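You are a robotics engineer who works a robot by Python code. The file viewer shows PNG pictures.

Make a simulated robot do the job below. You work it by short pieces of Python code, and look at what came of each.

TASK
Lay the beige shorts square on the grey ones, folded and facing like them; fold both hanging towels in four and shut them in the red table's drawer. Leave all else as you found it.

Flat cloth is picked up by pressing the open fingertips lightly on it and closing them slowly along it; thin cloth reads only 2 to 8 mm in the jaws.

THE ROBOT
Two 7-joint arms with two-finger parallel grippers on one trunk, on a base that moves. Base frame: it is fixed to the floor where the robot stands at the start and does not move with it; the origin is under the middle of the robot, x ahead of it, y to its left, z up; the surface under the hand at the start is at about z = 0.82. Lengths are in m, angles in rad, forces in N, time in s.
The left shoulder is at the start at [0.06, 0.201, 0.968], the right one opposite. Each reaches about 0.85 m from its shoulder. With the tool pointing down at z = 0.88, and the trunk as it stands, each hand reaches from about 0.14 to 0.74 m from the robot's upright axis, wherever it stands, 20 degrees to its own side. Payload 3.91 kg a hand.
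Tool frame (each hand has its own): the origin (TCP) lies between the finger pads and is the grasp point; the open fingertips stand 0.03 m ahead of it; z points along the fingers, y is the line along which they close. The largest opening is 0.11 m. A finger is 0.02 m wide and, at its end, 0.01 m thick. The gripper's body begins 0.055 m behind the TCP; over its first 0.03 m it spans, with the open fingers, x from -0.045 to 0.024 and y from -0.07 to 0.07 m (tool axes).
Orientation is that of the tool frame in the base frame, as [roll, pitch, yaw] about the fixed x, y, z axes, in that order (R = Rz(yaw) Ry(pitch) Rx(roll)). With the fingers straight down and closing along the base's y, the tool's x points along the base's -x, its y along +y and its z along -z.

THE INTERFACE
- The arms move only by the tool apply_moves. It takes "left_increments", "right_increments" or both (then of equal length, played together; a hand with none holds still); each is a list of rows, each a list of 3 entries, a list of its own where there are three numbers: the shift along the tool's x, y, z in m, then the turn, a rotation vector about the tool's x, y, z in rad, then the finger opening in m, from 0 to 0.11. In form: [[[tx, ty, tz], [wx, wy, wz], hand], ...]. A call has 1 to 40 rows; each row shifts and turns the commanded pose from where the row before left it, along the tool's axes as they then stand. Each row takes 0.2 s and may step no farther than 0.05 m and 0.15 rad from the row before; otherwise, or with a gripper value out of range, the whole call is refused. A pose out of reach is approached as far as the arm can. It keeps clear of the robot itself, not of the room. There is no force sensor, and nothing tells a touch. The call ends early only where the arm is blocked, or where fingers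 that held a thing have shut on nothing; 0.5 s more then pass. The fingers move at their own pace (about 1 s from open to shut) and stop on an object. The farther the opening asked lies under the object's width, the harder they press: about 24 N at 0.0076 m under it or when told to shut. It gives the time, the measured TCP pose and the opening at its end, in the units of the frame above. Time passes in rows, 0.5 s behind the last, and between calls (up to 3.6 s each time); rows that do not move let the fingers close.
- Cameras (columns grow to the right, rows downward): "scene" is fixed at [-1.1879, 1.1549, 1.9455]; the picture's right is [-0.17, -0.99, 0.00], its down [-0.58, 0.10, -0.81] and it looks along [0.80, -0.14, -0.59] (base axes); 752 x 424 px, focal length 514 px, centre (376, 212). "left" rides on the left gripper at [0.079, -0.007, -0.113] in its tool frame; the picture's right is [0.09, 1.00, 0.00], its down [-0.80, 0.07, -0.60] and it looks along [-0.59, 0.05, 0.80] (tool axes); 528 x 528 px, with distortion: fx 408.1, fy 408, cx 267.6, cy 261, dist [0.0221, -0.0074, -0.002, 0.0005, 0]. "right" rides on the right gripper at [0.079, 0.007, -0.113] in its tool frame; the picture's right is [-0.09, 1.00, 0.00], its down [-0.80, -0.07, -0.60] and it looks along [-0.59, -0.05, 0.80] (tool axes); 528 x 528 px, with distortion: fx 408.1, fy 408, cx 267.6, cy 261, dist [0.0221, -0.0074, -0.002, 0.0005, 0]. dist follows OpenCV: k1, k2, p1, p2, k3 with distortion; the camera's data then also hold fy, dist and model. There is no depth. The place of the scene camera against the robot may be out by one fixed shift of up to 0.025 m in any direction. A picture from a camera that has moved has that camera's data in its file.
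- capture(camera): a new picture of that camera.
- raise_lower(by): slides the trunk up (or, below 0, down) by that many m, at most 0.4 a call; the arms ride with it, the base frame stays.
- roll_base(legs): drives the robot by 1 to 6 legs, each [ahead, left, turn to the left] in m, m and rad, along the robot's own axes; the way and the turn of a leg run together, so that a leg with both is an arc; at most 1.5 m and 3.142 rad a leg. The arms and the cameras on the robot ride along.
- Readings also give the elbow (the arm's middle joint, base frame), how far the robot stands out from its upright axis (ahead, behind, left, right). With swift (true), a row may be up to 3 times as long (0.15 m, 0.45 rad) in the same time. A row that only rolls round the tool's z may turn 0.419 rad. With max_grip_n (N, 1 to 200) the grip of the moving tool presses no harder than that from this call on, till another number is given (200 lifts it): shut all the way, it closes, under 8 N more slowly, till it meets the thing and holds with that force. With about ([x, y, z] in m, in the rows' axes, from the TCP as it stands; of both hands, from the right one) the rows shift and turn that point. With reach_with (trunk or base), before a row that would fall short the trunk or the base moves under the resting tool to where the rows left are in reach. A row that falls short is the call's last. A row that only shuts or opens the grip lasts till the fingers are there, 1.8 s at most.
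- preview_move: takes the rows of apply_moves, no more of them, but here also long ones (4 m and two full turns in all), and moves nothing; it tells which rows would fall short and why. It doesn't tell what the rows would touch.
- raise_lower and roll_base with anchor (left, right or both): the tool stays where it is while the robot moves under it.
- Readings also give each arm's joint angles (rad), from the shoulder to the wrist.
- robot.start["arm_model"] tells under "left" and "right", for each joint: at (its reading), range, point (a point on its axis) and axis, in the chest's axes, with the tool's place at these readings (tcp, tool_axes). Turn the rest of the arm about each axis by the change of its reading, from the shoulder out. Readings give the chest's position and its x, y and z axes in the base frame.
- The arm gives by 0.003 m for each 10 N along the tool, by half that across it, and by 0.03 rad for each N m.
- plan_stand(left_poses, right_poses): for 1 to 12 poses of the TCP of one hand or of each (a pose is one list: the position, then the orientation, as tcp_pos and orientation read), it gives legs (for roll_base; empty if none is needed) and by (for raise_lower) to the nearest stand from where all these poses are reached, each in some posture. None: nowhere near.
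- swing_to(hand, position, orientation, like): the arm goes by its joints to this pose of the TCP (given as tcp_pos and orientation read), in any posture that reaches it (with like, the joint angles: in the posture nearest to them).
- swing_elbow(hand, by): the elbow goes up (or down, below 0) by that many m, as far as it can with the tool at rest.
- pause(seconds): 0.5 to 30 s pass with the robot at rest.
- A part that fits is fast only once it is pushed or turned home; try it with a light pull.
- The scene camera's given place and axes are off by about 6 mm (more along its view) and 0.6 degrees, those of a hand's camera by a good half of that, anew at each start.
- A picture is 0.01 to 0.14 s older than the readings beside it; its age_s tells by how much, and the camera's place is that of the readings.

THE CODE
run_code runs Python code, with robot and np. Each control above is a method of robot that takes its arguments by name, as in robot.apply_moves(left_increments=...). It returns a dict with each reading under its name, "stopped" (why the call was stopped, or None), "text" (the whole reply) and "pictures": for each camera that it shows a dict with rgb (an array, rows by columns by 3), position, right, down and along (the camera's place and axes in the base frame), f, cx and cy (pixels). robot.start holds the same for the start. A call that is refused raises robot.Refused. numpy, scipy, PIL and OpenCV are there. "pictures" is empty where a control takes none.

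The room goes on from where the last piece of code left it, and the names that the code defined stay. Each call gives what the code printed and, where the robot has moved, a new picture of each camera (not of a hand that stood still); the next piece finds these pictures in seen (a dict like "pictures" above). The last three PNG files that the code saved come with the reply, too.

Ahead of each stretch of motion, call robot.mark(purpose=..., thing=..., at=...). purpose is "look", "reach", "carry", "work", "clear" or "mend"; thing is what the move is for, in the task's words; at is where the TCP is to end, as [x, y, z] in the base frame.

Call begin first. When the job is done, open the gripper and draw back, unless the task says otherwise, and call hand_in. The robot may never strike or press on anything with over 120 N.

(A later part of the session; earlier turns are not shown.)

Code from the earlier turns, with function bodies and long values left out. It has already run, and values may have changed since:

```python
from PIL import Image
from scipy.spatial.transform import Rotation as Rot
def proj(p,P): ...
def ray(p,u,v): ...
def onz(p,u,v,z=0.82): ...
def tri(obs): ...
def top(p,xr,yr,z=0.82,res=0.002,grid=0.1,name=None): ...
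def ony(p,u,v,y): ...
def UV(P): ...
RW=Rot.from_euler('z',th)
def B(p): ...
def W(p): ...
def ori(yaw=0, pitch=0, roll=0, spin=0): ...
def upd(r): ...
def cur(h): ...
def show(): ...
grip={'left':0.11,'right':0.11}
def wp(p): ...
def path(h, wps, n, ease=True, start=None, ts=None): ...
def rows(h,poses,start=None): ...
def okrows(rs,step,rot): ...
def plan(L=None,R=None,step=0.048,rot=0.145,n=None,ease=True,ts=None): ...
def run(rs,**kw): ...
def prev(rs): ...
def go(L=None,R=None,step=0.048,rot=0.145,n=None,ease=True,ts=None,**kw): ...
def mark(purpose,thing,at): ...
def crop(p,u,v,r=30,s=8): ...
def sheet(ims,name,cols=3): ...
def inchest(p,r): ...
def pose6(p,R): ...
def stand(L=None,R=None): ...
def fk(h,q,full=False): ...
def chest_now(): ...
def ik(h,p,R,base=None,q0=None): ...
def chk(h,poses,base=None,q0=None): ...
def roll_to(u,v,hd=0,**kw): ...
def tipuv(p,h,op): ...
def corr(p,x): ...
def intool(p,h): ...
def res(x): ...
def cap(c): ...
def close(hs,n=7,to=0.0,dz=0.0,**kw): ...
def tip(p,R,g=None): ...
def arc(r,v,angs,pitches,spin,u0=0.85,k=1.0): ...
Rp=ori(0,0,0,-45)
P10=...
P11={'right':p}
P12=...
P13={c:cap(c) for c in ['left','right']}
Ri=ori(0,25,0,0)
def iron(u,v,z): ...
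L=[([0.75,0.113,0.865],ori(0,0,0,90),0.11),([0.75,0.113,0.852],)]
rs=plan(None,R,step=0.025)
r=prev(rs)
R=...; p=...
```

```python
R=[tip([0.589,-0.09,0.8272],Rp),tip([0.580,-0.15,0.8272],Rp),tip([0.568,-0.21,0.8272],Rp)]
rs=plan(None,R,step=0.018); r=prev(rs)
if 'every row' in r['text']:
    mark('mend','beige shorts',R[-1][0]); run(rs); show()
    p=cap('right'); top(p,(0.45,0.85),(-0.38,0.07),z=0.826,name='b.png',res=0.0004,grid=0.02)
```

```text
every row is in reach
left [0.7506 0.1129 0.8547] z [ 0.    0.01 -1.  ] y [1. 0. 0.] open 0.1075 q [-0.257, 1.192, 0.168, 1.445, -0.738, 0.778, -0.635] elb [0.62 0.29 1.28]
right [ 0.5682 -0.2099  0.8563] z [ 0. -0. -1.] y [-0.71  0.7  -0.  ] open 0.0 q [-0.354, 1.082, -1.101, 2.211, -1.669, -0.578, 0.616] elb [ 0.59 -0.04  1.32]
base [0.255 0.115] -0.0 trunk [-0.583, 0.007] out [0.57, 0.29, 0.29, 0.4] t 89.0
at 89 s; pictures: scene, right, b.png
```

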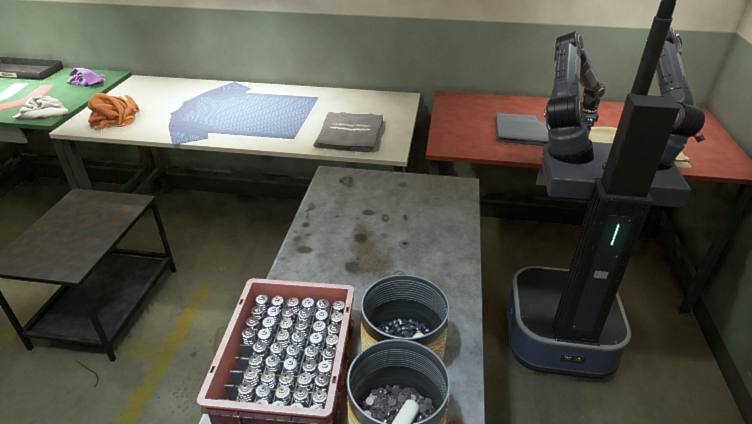

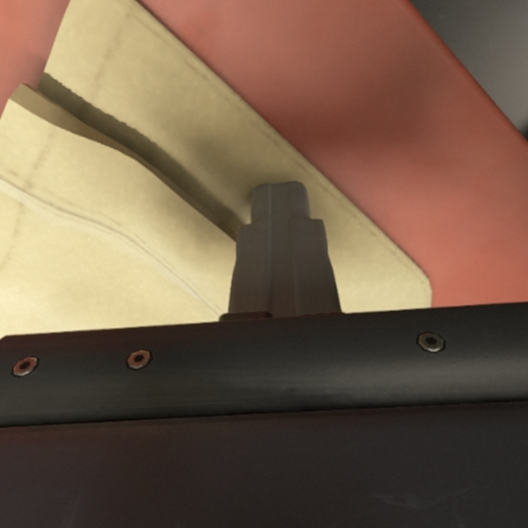

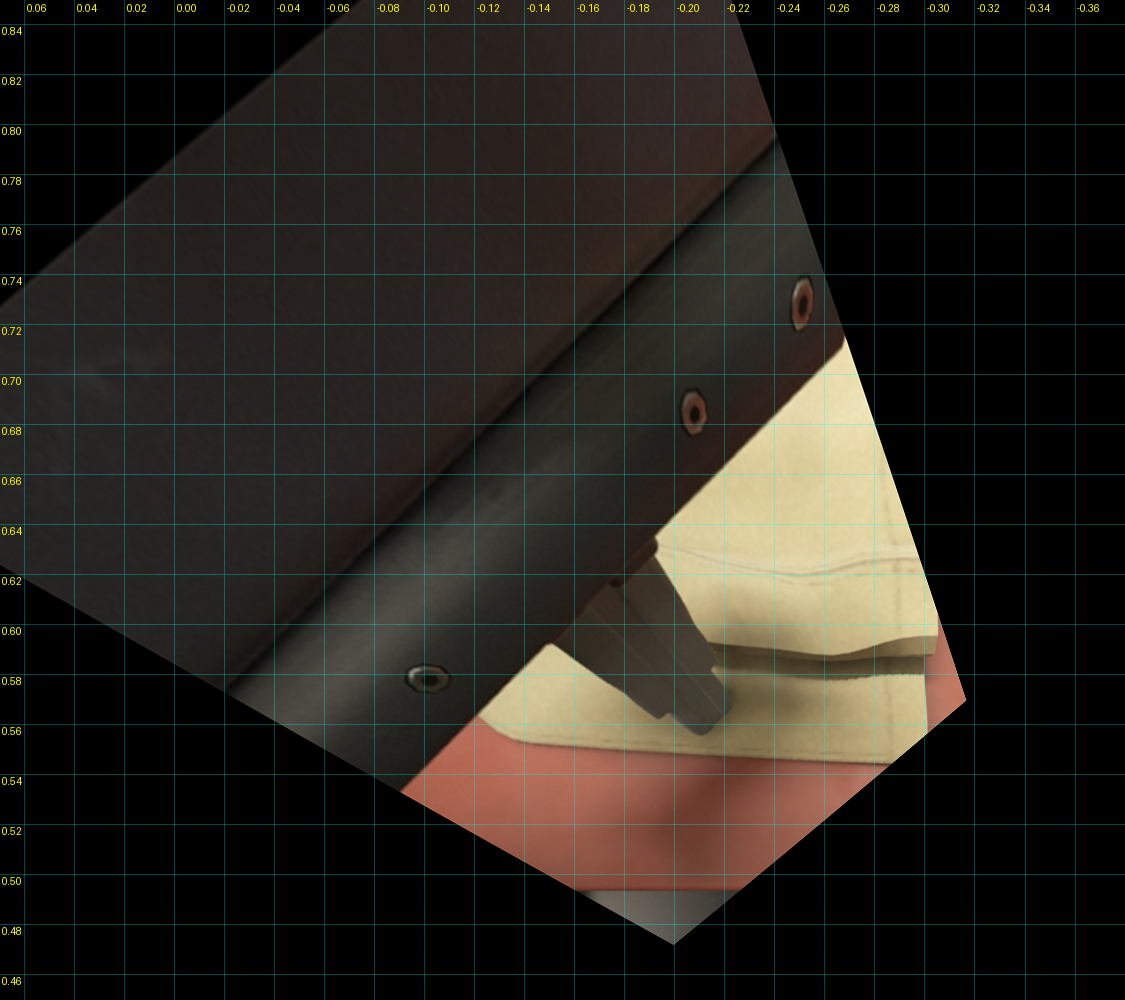

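```python
pr,_=cur('right')
R=[(pr+[0.005,0,0.03],ori(0,0,0,-50),0.02),([0.66,-0.21,0.905],ori(0,0,0,-85),0.10),([0.69,-0.21,0.885],ori(0,0,0,-90),0.11),([0.69,-0.21,0.8522],ori(0,0,0,-90),0.11)]
rs=plan(None,R,step=0.022); r=prev(rs); print(len(rs['right']))
if 'every row' in r['text']:
    mark('reach','beige shorts',R[-1][0]); run(rs); show()
    pl,Rl=cur('left');pr,Rr=cur('right')
    def slide(s):
        Q=Rot.from_euler('z',86.8*s,degrees=True); a=pl+s*(np.array([0.5185,-0.02,pl[2]])-pl)
        return (a,Q*Rl),(a+Q.apply((pr-pl)*[1+0.006*s,1+0.006*s,1]),Q*Rr)
    ss=np.linspace(0,1,11)[1:]
    rs=plan([slide(s)[0] for s in ss],[slide(s)[1] for s in ss],ts=ss,step=0.025,rot=0.1); print(len(rs['left'])); r=prev(rs)
```

```text
every row is in reach
17
left [0.7505 0.113  0.8545] z [ 0.    0.01 -1.  ] y [1. 0. 0.] open 0.1075 q [-0.257, 1.194, 0.168, 1.445, -0.738, 0.777, -0.634] elb [0.62 0.29 1.28]
right [ 0.6896 -0.21    0.8546] z [ 0. -0. -1.] y [-1.  0. -0.] open 0.1078 q [-0.354, 1.168, -1.068, 1.806, -2.063, -0.693, 0.422] elb [ 0.6  -0.03  1.3 ]
base [0.255 0.115] -0.0 trunk [-0.583, 0.007] out [0.57, 0.29, 0.29, 0.43] t 93.0
19
every row is in reach
at 93 s; pictures: scene, right
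```

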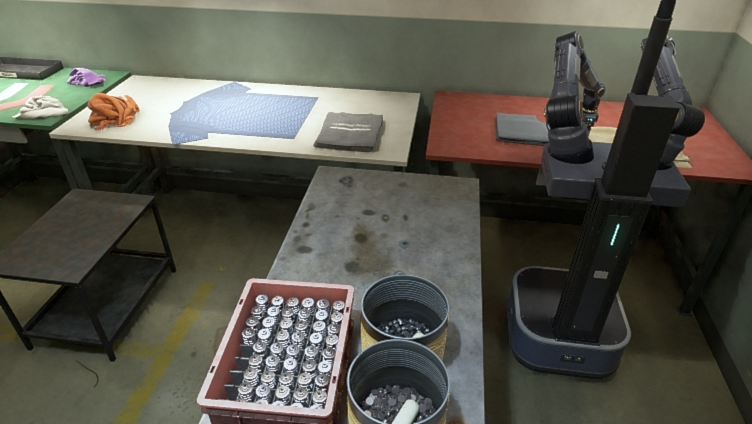

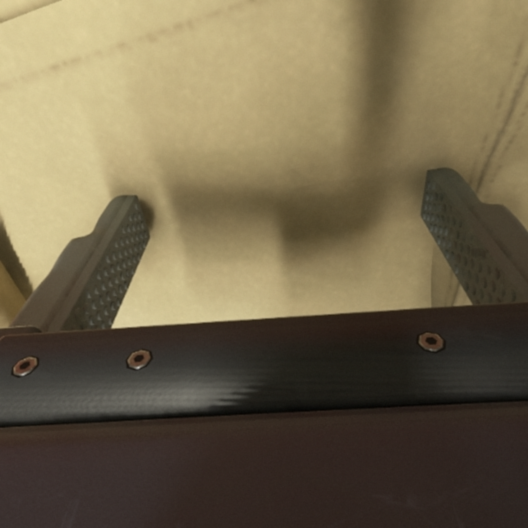

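```python
RS=rs
mark('work','beige shorts',slide(1)[1][0])
run({h:v[:10] for h,v in RS.items()}); show()
```

```text
left [0.6274 0.0419 0.8546] z [ 0.    0.01 -1.  ] y [0.69 0.72 0.01] open 0.1094 q [-0.679, 1.168, -0.044, 1.719, -0.496, 0.529, 0.356] elb [0.56 0.18 1.33]
right [ 0.8189 -0.2282  0.8546] z [-0.  0. -1.] y [-0.69 -0.72  0.  ] open 0.1078 q [-0.183, 1.286, -1.018, 1.234, -2.339, -0.925, 0.038] elb [ 0.63 -0.06  1.25]
base [0.255 0.115] -0.0 trunk [-0.583, 0.007] out [0.64, 0.29, 0.3, 0.43] t 95.3
at 95 s; pictures: scene, right, left
```

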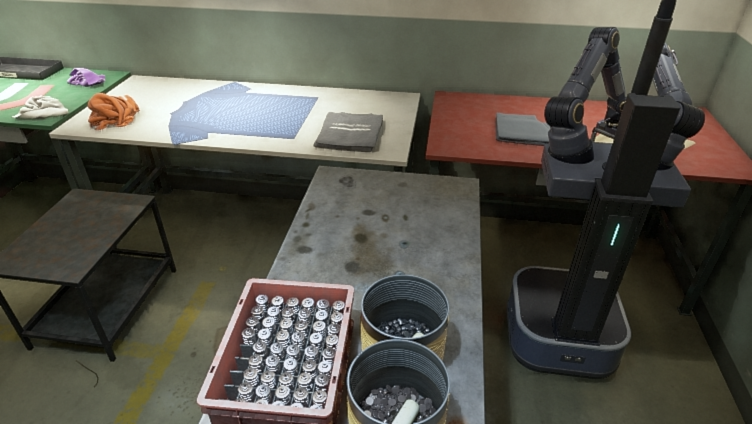

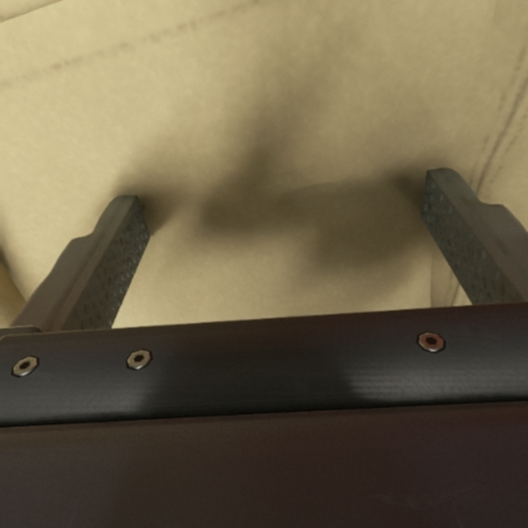

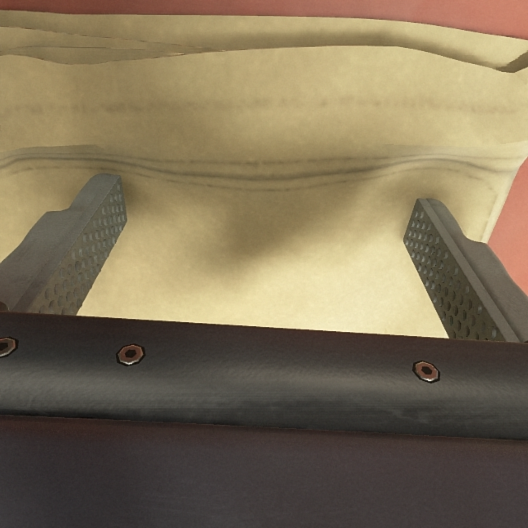

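```python
rest={h:v[10:] for h,v in RS.items()}
r=prev(rest)
if 'every row' in r['text']:
    run(rest); show()
    P16={c:cap(c) for c in ['left','right','scene']}
    top(P16['left'],(0.4,0.7),(-0.2,0.15),z=0.826,name='a.png',res=0.0004,grid=0.02)
```

```text
every row is in reach
STOPPED: stopped in row 8 (left hand): the arm was blocked (arm near the robot's body); the commanded pose is now the measured one
left [ 0.5427 -0.0072  0.8555] z [-0.  0. -1.] y [0.21 0.98 0.  ] open 0.1101 q [-0.993, 1.201, -0.127, 1.796, -0.209, 0.44, 0.922] elb [0.49 0.11 1.34]
right [ 0.8475 -0.1353  0.8554] z [ 0.  0. -1.] y [-0.21 -0.98 -0.  ] open 0.1078 q [-0.271, 1.278, -0.831, 1.182, -2.56, -0.88, -0.211] elb [ 0.62 -0.04  1.26]
base [0.255 0.115] -0.0 trunk [-0.583, 0.007] out [0.7, 0.29, 0.3, 0.32] t 97.8
at 98 s; pictures: scene, right, left, a.png
```

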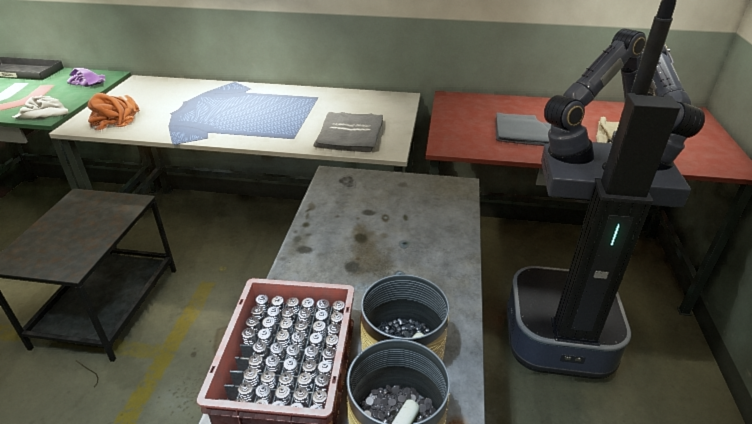

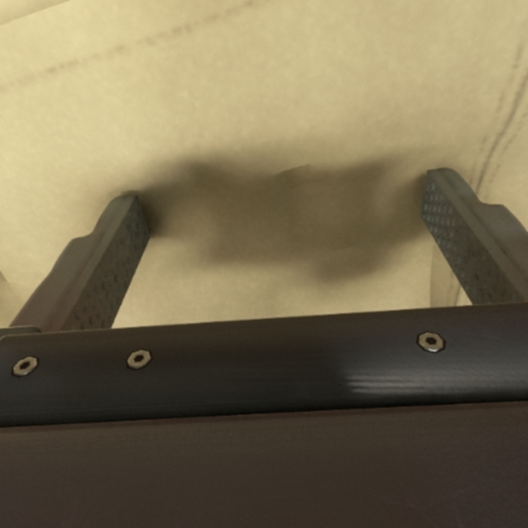

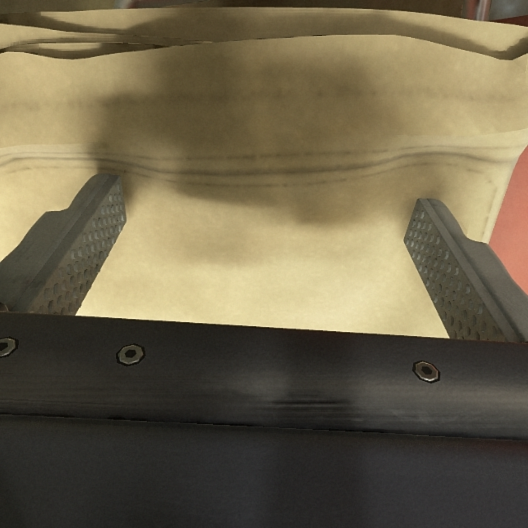

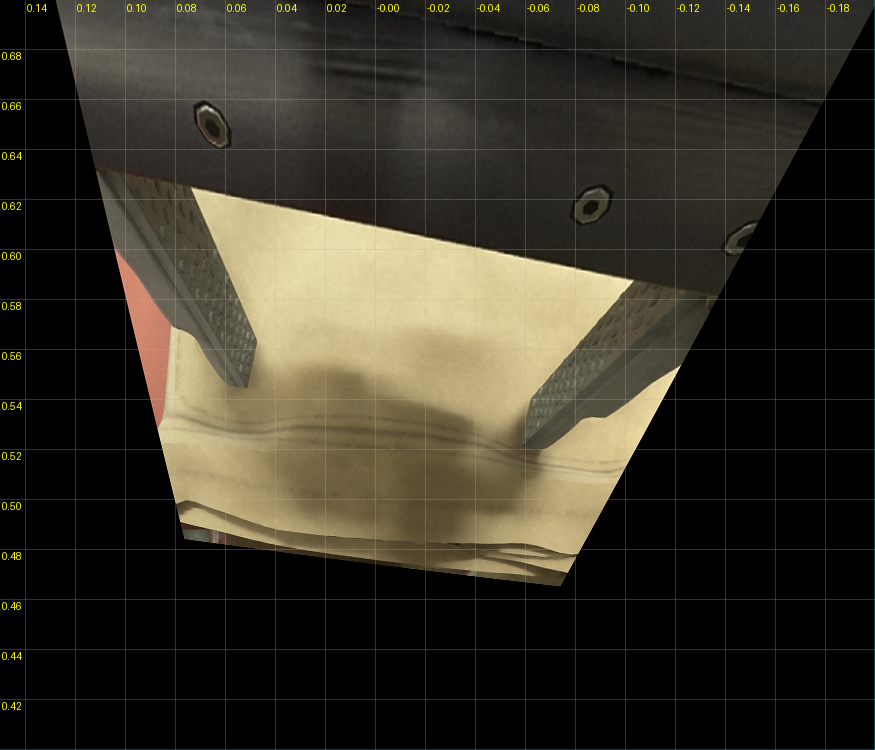

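```python
def nudge(**d):
    rs={h:[[cur(h)[1].inv().apply(v).tolist(),[0,0,0],grip[h]]] for h,v in d.items()}
    return run(rs)
mark('work','beige shorts',[0.52,0.034,0.854])
nudge(left=[0,0,-0.003],right=[0,0,-0.003])
roll_to(0.255-0.037,0.115,8); show()
P17={c:cap(c) for c in ['left','right','scene']}
top(P17['left'],(0.4,0.7),(-0.15,0.2),z=0.826,name='a.png',res=0.0004,grid=0.02)
```

```text
left [0.5195 0.0356 0.8544] z [-0.  0. -1.] y [0.07 1.   0.  ] open 0.1098 q [-0.991, 1.206, -0.126, 1.794, -0.208, 0.438, 0.92] elb [0.45 0.15 1.34]
right [ 0.8402 -0.0473  0.8543] z [ 0. -0. -1.] y [-0.07 -1.    0.  ] open 0.1078 q [-0.278, 1.293, -0.853, 1.175, -2.532, -0.89, -0.225] elb [0.61 0.02 1.26]
base [0.215 0.117] 7.8 trunk [-0.583, 0.007] out [0.7, 0.29, 0.3, 0.32] t 99.7
at 100 s; pictures: scene, right, left, a.png
```

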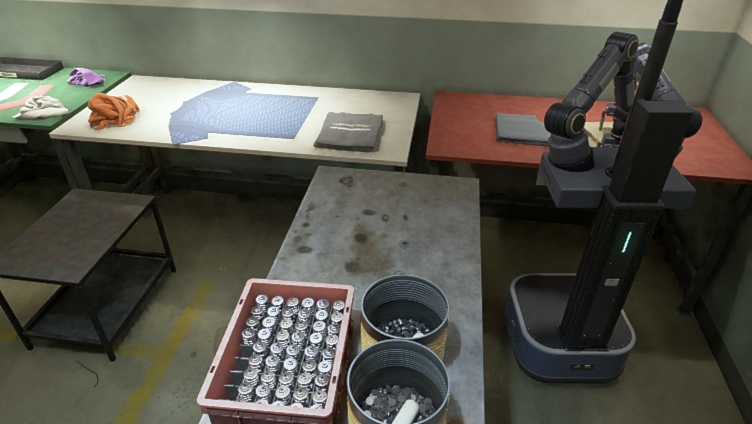

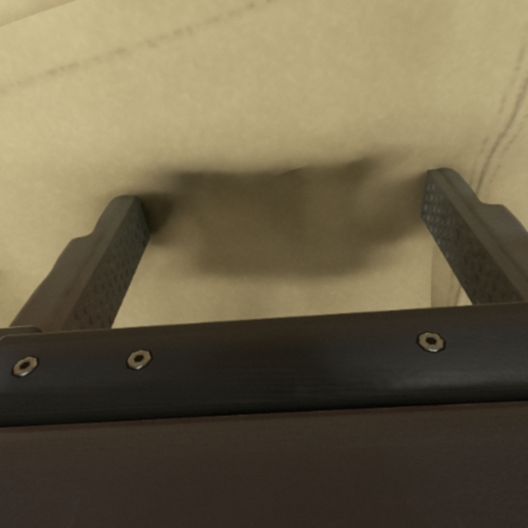

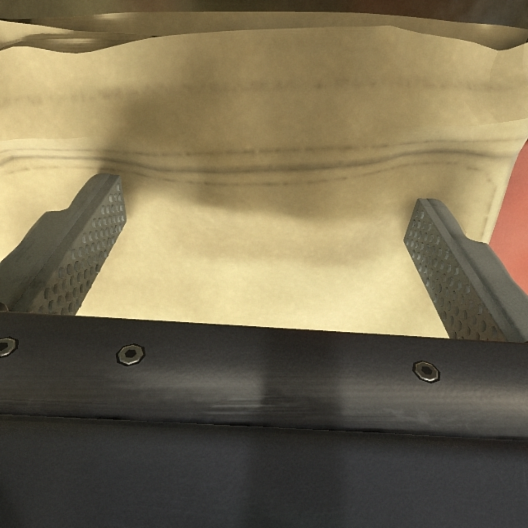

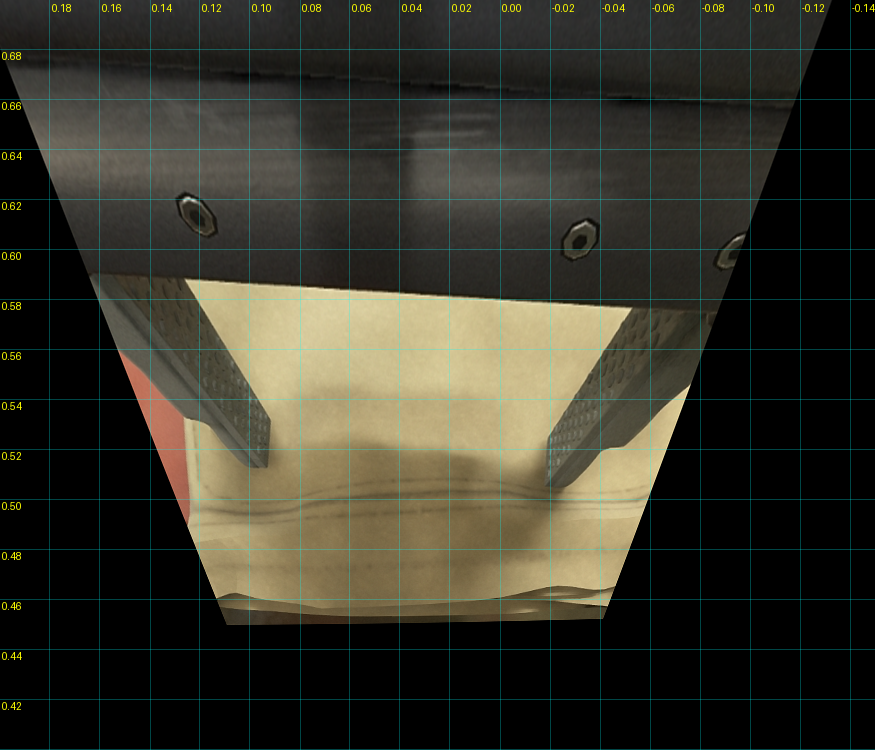

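```python
b=(0.0,0.03,0,1.138)
for p_ in [55,70]:
    ql=chk('left',[tip([0.55,0.098,1.0],ori(0,20,0,90))[:2],tip([0.45,0.098,0.9],ori(0,45,0,90))[:2],tip([0.43,0.098,0.845],ori(0,p_,0,90))[:2],tip([0.485,0.098,0.826],ori(0,p_,0,90))[:2],tip([0.52,0.098,1.0],ori(0,45,0,90))[:2],tip([0.56,0.098,1.33],ori(0,30,0,90))[:2]],b,[-0.3,0.8,0.2,1.5,-0.7,0.8,-0.7])
    qr=chk('right',[tip([0.55,-0.042,1.0],ori(0,20,0,-90))[:2],tip([0.45,-0.042,0.9],ori(0,45,0,-90))[:2],tip([0.43,-0.042,0.845],ori(0,p_,0,-90))[:2],tip([0.485,-0.042,0.826],ori(0,p_,0,-90))[:2],tip([0.52,-0.042,1.0],ori(0,45,0,-90))[:2],tip([0.56,-0.042,1.33],ori(0,30,0,-90))[:2]],b,[0.2,0.7,0.6,1.6,-0.8,0.9,-0.8])
```

```text
left [0.54  0.098 1.028] [-0.29  0.72  0.1   1.65 -0.82  0.72 -0.66] 0.0 0.0 elb [0.27 0.26 1.4 ]
left [0.429 0.098 0.921] [ 0.02  1.04  0.46  2.28 -2.41  1.18  0.82] 0.0 0.0 elb [0.35 0.3  1.3 ]
left [0.405 0.098 0.862] [-0.01  1.37  0.3   2.27 -2.73  1.56  1.05] 0.0 0.0 elb [0.39 0.25 1.2 ]
left [0.46  0.098 0.843] [ 0.03  1.35  0.27  2.1  -2.77  1.37  0.99] 0.0 0.0 elb [0.39 0.27 1.21]
left [0.499 0.098 1.021] [ 0.05  0.75  0.59  2.09 -2.03  0.92  0.39] 0.0 0.0 elb [0.29 0.33 1.37]
left [0.545 0.098 1.356] [-0.06  0.66  1.12  1.02 -1.22  1.68 -0.81] 0.0 0.0 elb [0.26 0.31 1.39]
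right [ 0.54  -0.042  1.028] [-0.03  0.76  0.46  1.66 -1.09  0.87 -0.51] 0.0 0.0 elb [ 0.29 -0.25  1.37]
right [ 0.429 -0.042  0.921] [ 0.18  1.11  0.62  2.29 -2.43  1.29  0.68] 0.0 0.0 elb [ 0.36 -0.27  1.26]
right [ 0.405 -0.042  0.862] [ 0.15  1.41  0.4   2.28 -2.81  1.61  0.9 ] 0.0 0.0 elb [ 0.39 -0.24  1.17]
right [ 0.46  -0.042  0.843] [ 0.18  1.39  0.39  2.11 -2.83  1.42  0.84] 0.0 0.0 elb [ 0.39 -0.25  1.18]
right [ 0.499 -0.042  1.021] [ 0.23  0.84  0.81  2.1  -2.07  1.06  0.3 ] 0.0 0.0 elb [ 0.3  -0.3   1.33]
right [ 0.545 -0.042  1.356] [ 0.    0.72  1.29  1.03 -1.34  1.75 -0.79] 0.0 0.0 elb [ 0.28 -0.26  1.38]
left [0.54  0.098 1.028] [-0.29  0.72  0.1   1.65 -0.82  0.72 -0.66] 0.0 0.0 elb [0.27 0.26 1.4 ]
left [0.429 0.098 0.921] [ 0.02  1.04  0.46  2.28 -2.41  1.18  0.82] 0.0 0.0 elb [0.35 0.3  1.3 ]
left [0.402 0.098 0.855] [-0.13  1.55  0.13  2.21 -2.84  1.87  1.25] 0.0 0.0 elb [0.39 0.19 1.16]
left [0.457 0.098 0.836] [-0.18  1.51  0.03  2.05 -2.84  1.65  1.29] 0.0 0.0 elb [0.39 0.18 1.18]
left [0.499 0.098 1.021] [-0.13  0.69  0.36  2.09 -2.01  0.79  0.48] 0.0 0.0 elb [0.27 0.3  1.39]
left [0.545 0.098 1.356] [-0.12  0.6   0.94  1.02 -1.1   1.61 -0.84] 0.0 0.0 elb [0.25 0.31 1.41]
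right [ 0.54  -0.042  1.028] [-0.03  0.76  0.46  1.66 -1.09  0.87 -0.51] 0.0 0.0 elb [ 0.29 -0.25  1.37]
right [ 0.429 -0.042  0.921] [ 0.18  1.11  0.62  2.29 -2.43  1.29  0.68] 0.0 0.0 elb [ 0.36 -0.27  1.26]
right [ 0.402 -0.042  0.855] [-0.14  1.55  0.11  2.22 -2.84  1.87  1.27] 0.0 0.0 elb [ 0.39 -0.13  1.16]
right [ 0.457 -0.042  0.836] [-0.19  1.5   0.01  2.06 -2.84  1.65  1.32] 0.0 0.0 elb [ 0.39 -0.12  1.18]
right [ 0.499 -0.042  1.021] [-0.17  0.67  0.3   2.1  -2.02  0.75  0.5 ] 0.0 0.0 elb [ 0.26 -0.23  1.4 ]
right [ 0.545 -0.042  1.356] [-0.12  0.58  0.9   1.03 -1.05  1.59 -0.85] 0.0 0.0 elb [ 0.24 -0.25  1.41]
at 100 s; pictures: none, as the robot has not moved
```

```python
def relto(p,R,b_from,b_to):
    # pose that, held in the robot's frame at b_to (now), becomes (p,R) at b_from
    Q=Rot.from_euler('z',b_to[2]-b_from[2],degrees=True)
    return Q.apply(np.array(p)-[b_from[0],b_from[1],0])+[b_to[0],b_to[1],0], Q*R
def swing(h,p,R,like=None):
    kw={} if like is None else {'like':[float(x) for x in like]}
    return upd(robot.swing_to(hand=h,position=[float(x) for x in B(p)],orientation=[float(x) for x in (RW*R).as_euler('xyz')],**kw))
bn=chest_now(); bt=(0.0,0.03,0,1.138)
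tl=relto([0.42,0.11,0.98],ori(0,40,0,90),bt,bn); tr=relto([0.42,-0.06,0.98],ori(0,40,0,-90),bt,bn)
pl,Rl=cur('left');pr,Rr=cur('right')
L=[(pl+[0.005,0.005,0.04],Rl,0.11),(pl+[0.04,0.10,0.10],ori(8,10,0,40),0.09),(tl[0],tl[1],0.07)]
R=[(pr+[0,0,0.04],Rr,0.11),(pr+[-0.02,-0.03,0.11],ori(8,5,0,-150),0.09),(pr+[-0.06,-0.04,0.15],ori(8,10,0,-120),0.07)]
rs=plan(L,R,ts=np.array([0.5,2,4.0]),step=0.045); print(len(rs['left'])); r=prev(rs)
if 'every row' in r['text']:
    mark('clear','beige shorts',tl[0]); run(rs); show()
    P18={c:cap(c) for c in ['left','right']}
```

```text
18
every row is in reach
left [0.623  0.2548 0.9789] z [ 0.64  0.09 -0.77] y [0.76 0.11 0.64] open 0.071 q [-1.47, 1.354, -1.248, 2.325, -0.908, -0.559, 0.194] elb [0.32 0.05 1.32]
right [ 0.7807 -0.0869  1.0045] z [ 0.17  0.02 -0.99] y [-0.77 -0.61 -0.15] open 0.0714 q [-0.618, 0.974, -1.227, 1.632, -2.325, -0.883, 0.281] elb [0.52 0.05 1.37]
base [0.215 0.117] 7.8 trunk [-0.583, 0.007] out [0.58, 0.29, 0.29, 0.38] t 104.4
at 104 s; pictures: scene, right, left
```

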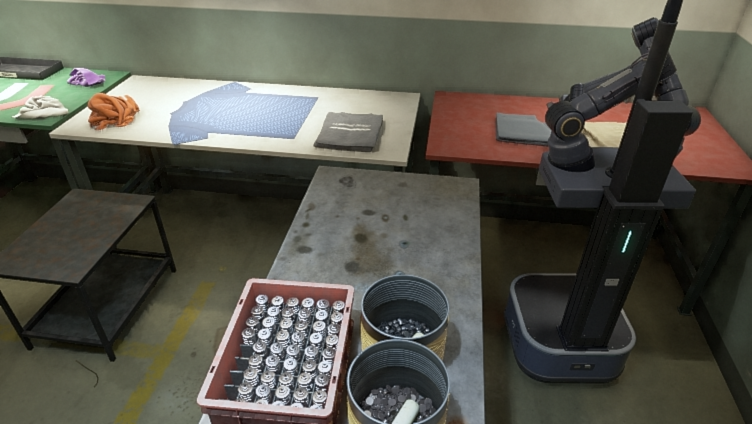

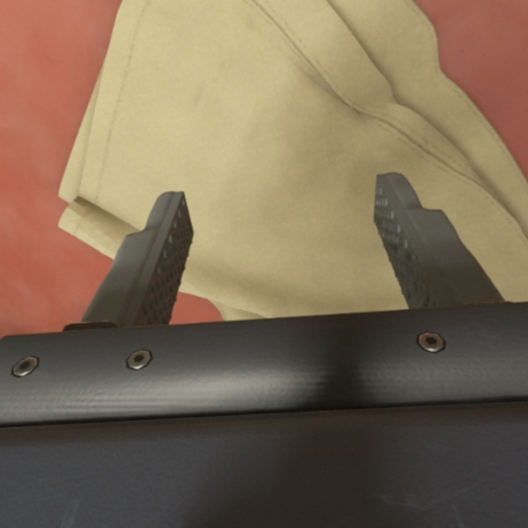

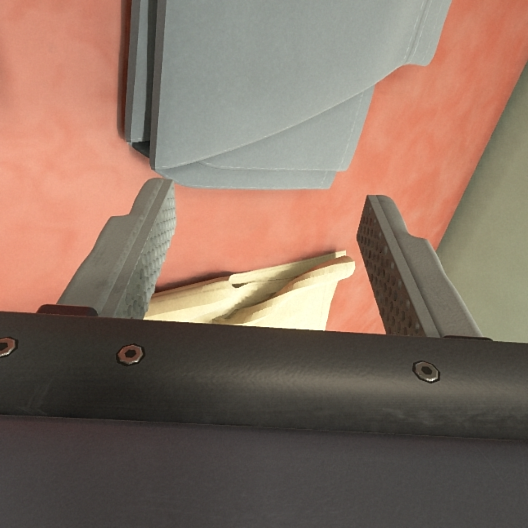

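```python
Image.fromarray(P18['left']['rgb']).crop((90,0,470,210)).resize((1520,840),Image.BICUBIC).point(lambda v:int(255*(v/255)**0.8)).save('a.png')
top(P18['right'],(0.55,1.05),(-0.3,0.2),z=0.828,name='b.png',res=0.0006,grid=0.05)
top(P18['left'],(0.55,1.05),(0.0,0.5),z=0.843,name='c.png',res=0.0006,grid=0.05)
```

```text
at 104 s; pictures: a.png, b.png, c.png
```

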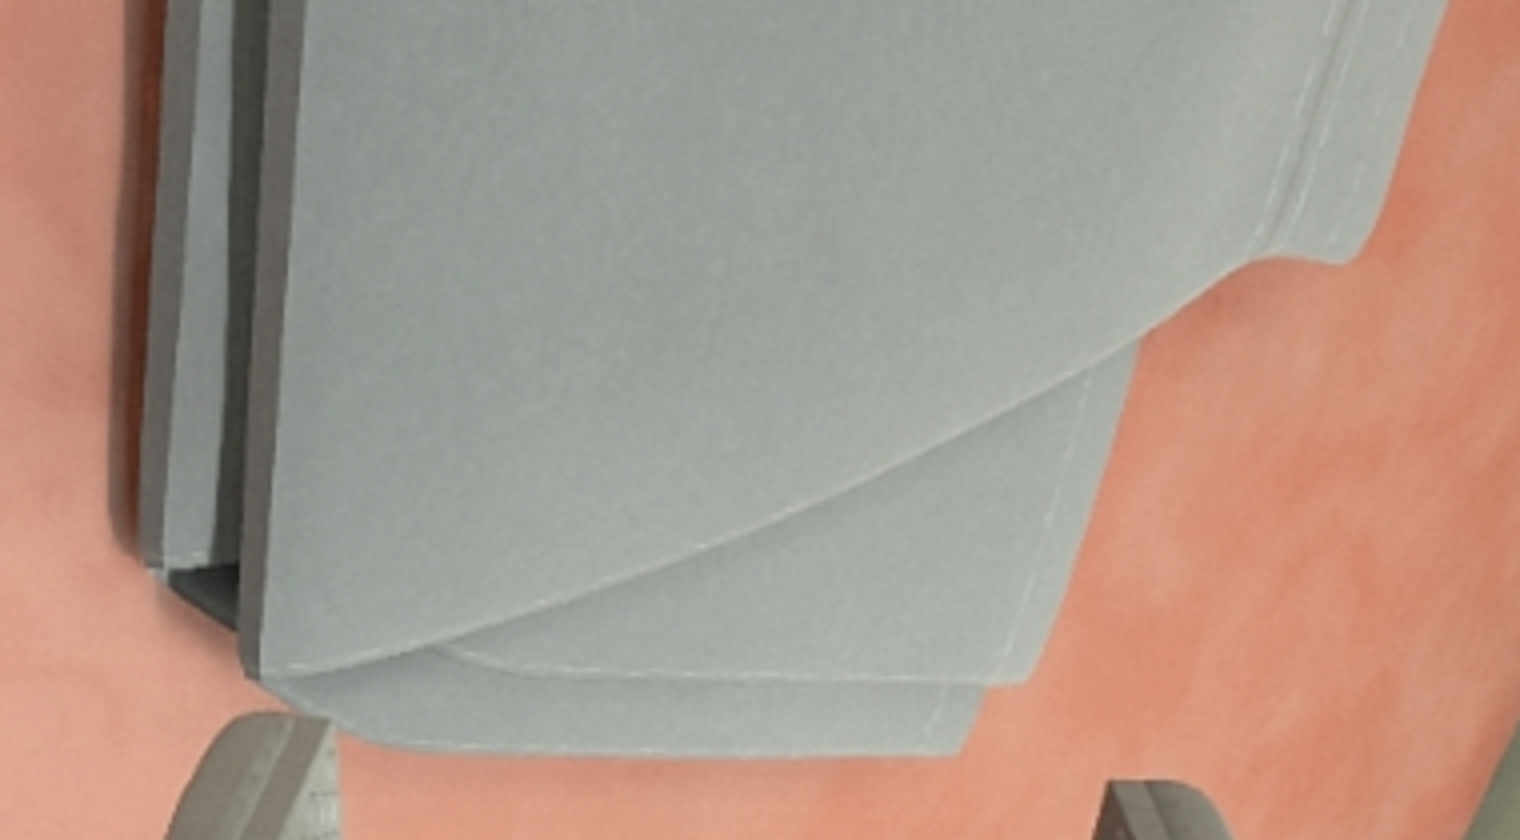

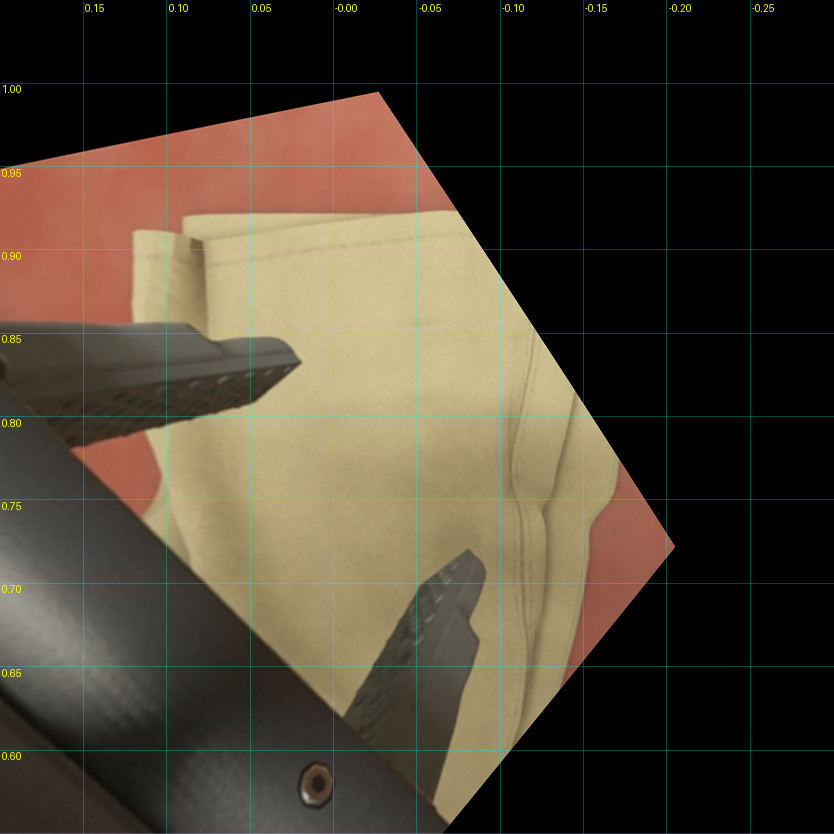

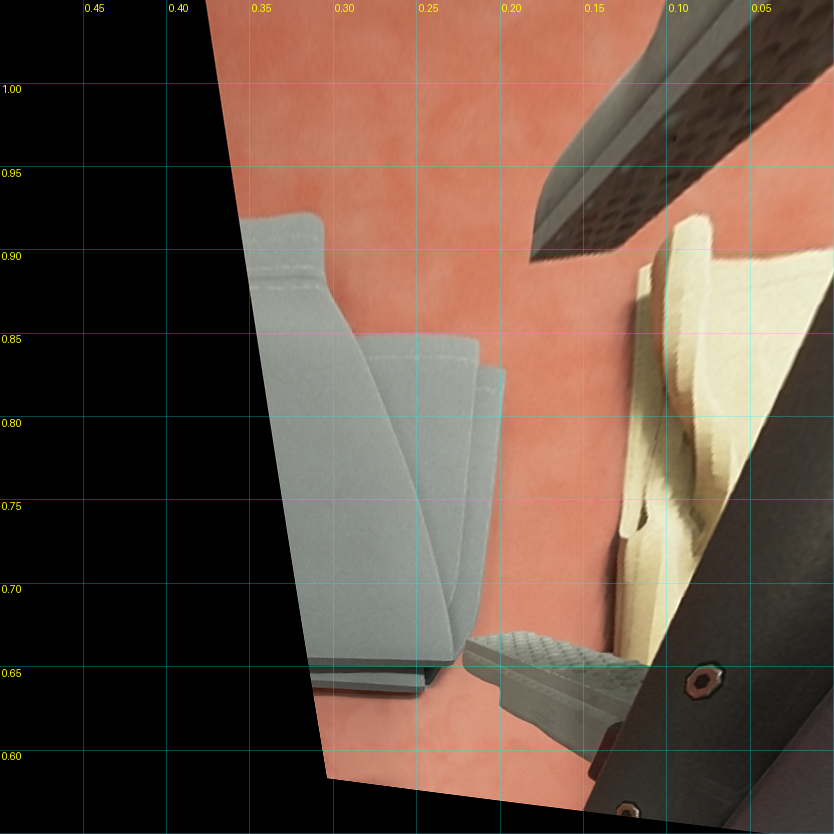

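```python
def z_(p,box,s,g=0.6): return Image.fromarray(p['rgb']).crop(box).resize(((box[2]-box[0])*s,(box[3]-box[1])*s),Image.BICUBIC).point(lambda v:int(255*(v/255)**g))
sheet([z_(P12['right'],(380,40,528,310),4),z_(P11['right'],(320,110,528,320),4)],'a.png')
sheet([z_(P12['left'],(0,60,220,320),3),z_(P13['left'],(0,60,220,320),3)],'b.png')
z_(P10['left'],(30,0,430,210),4,1.0).save('c.png')
```

```text
at 104 s; pictures: a.png, b.png, c.png
```

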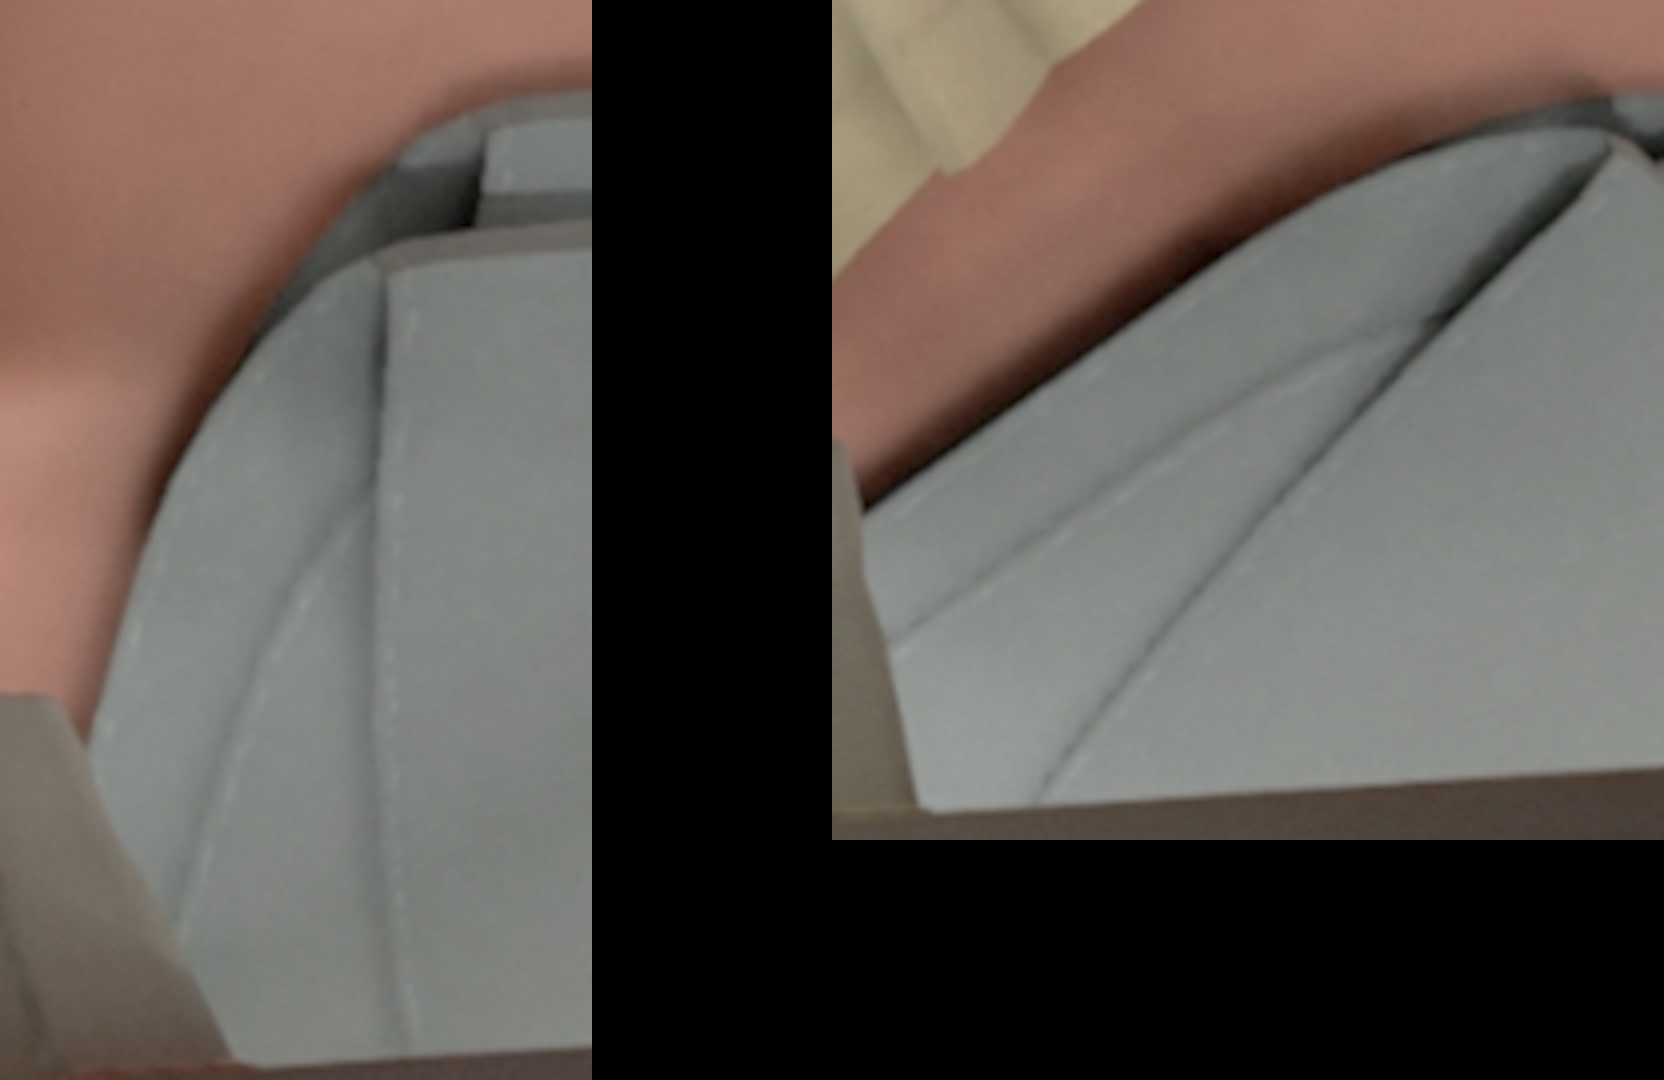

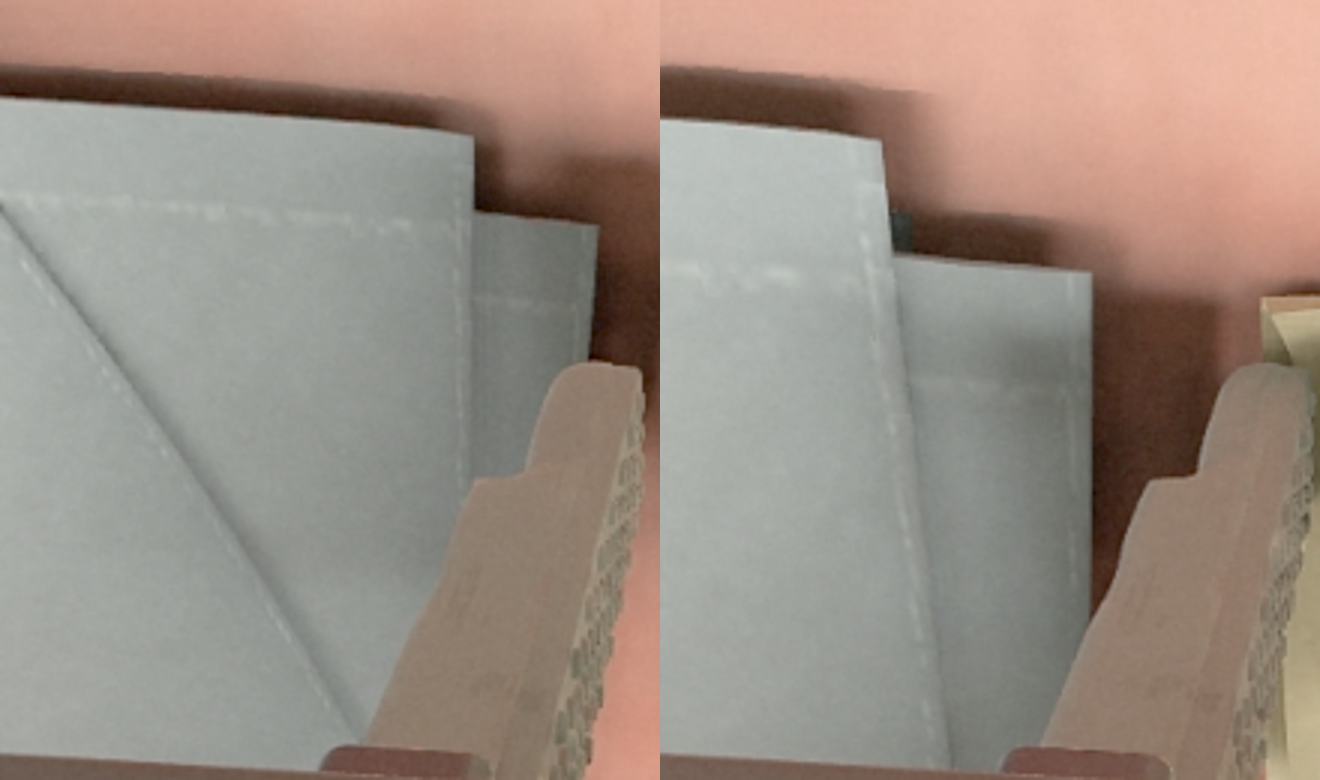

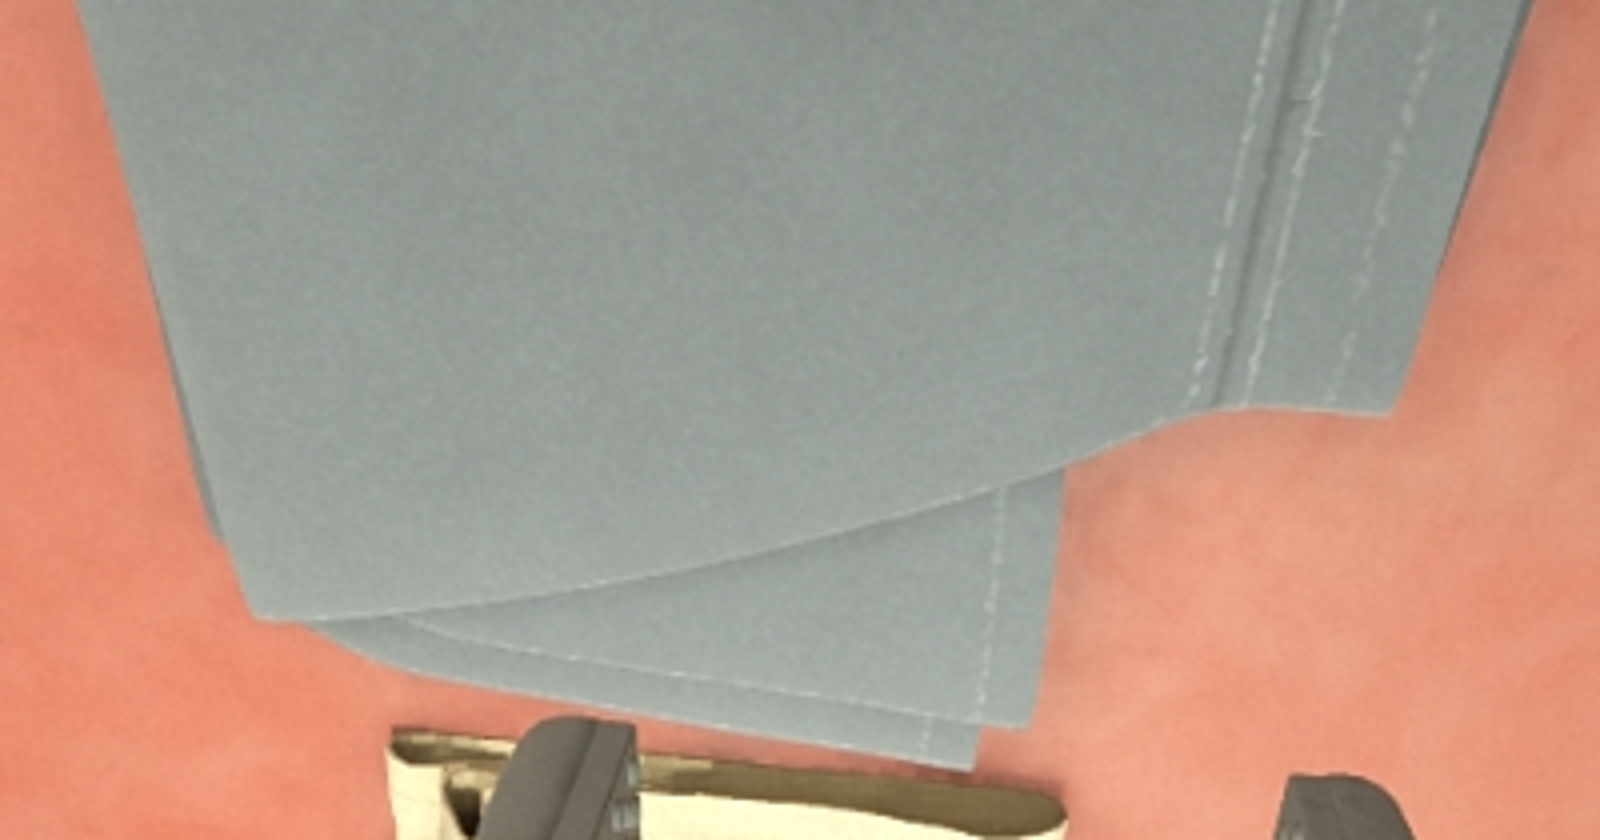

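```python
mark('reach','beige shorts',[0.46,0.098,0.845])
roll_to(0.0,0.03,0); show()
tl=tip([0.43,0.10,0.875],ori(0,52,0,90)); tr=tip([0.43,-0.045,0.875],ori(0,52,0,-90))
ql=chk('left',[tl[:2]],None,[0.0,1.3,0.3,2.27,-2.65,1.5,1.0]); qr=chk('right',[tr[:2]],None,[0.15,1.35,0.42,2.28,-2.7,1.55,0.87])
P19={c:cap(c) for c in ['left','right','scene']}
```

```text
left [0.424  0.1094 0.9784] z [ 0.64 -0.   -0.77] y [0.77 0.   0.64] open 0.071 q [-1.466, 1.353, -1.25, 2.323, -0.909, -0.557, 0.194] elb [ 0.09 -0.05  1.32]
right [ 0.5316 -0.251   1.004 ] z [ 0.17 -0.   -0.99] y [-0.85 -0.5  -0.15] open 0.0714 q [-0.62, 0.974, -1.227, 1.63, -2.323, -0.883, 0.281] elb [ 0.29 -0.08  1.37]
base [0.    0.031] 0.0 trunk [-0.582, 0.008] out [0.58, 0.29, 0.29, 0.38] t 106.3
left [0.406 0.1   0.893] [-0.01  1.23  0.37  2.34 -2.62  1.47  1.  ] 0.0 0.0 elb [0.38 0.27 1.25]
right [ 0.406 -0.045  0.893] [ 0.14  1.28  0.48  2.35 -2.68  1.53  0.87] 0.0 0.0 elb [ 0.38 -0.25  1.21]
at 106 s; pictures: scene, right, left
```

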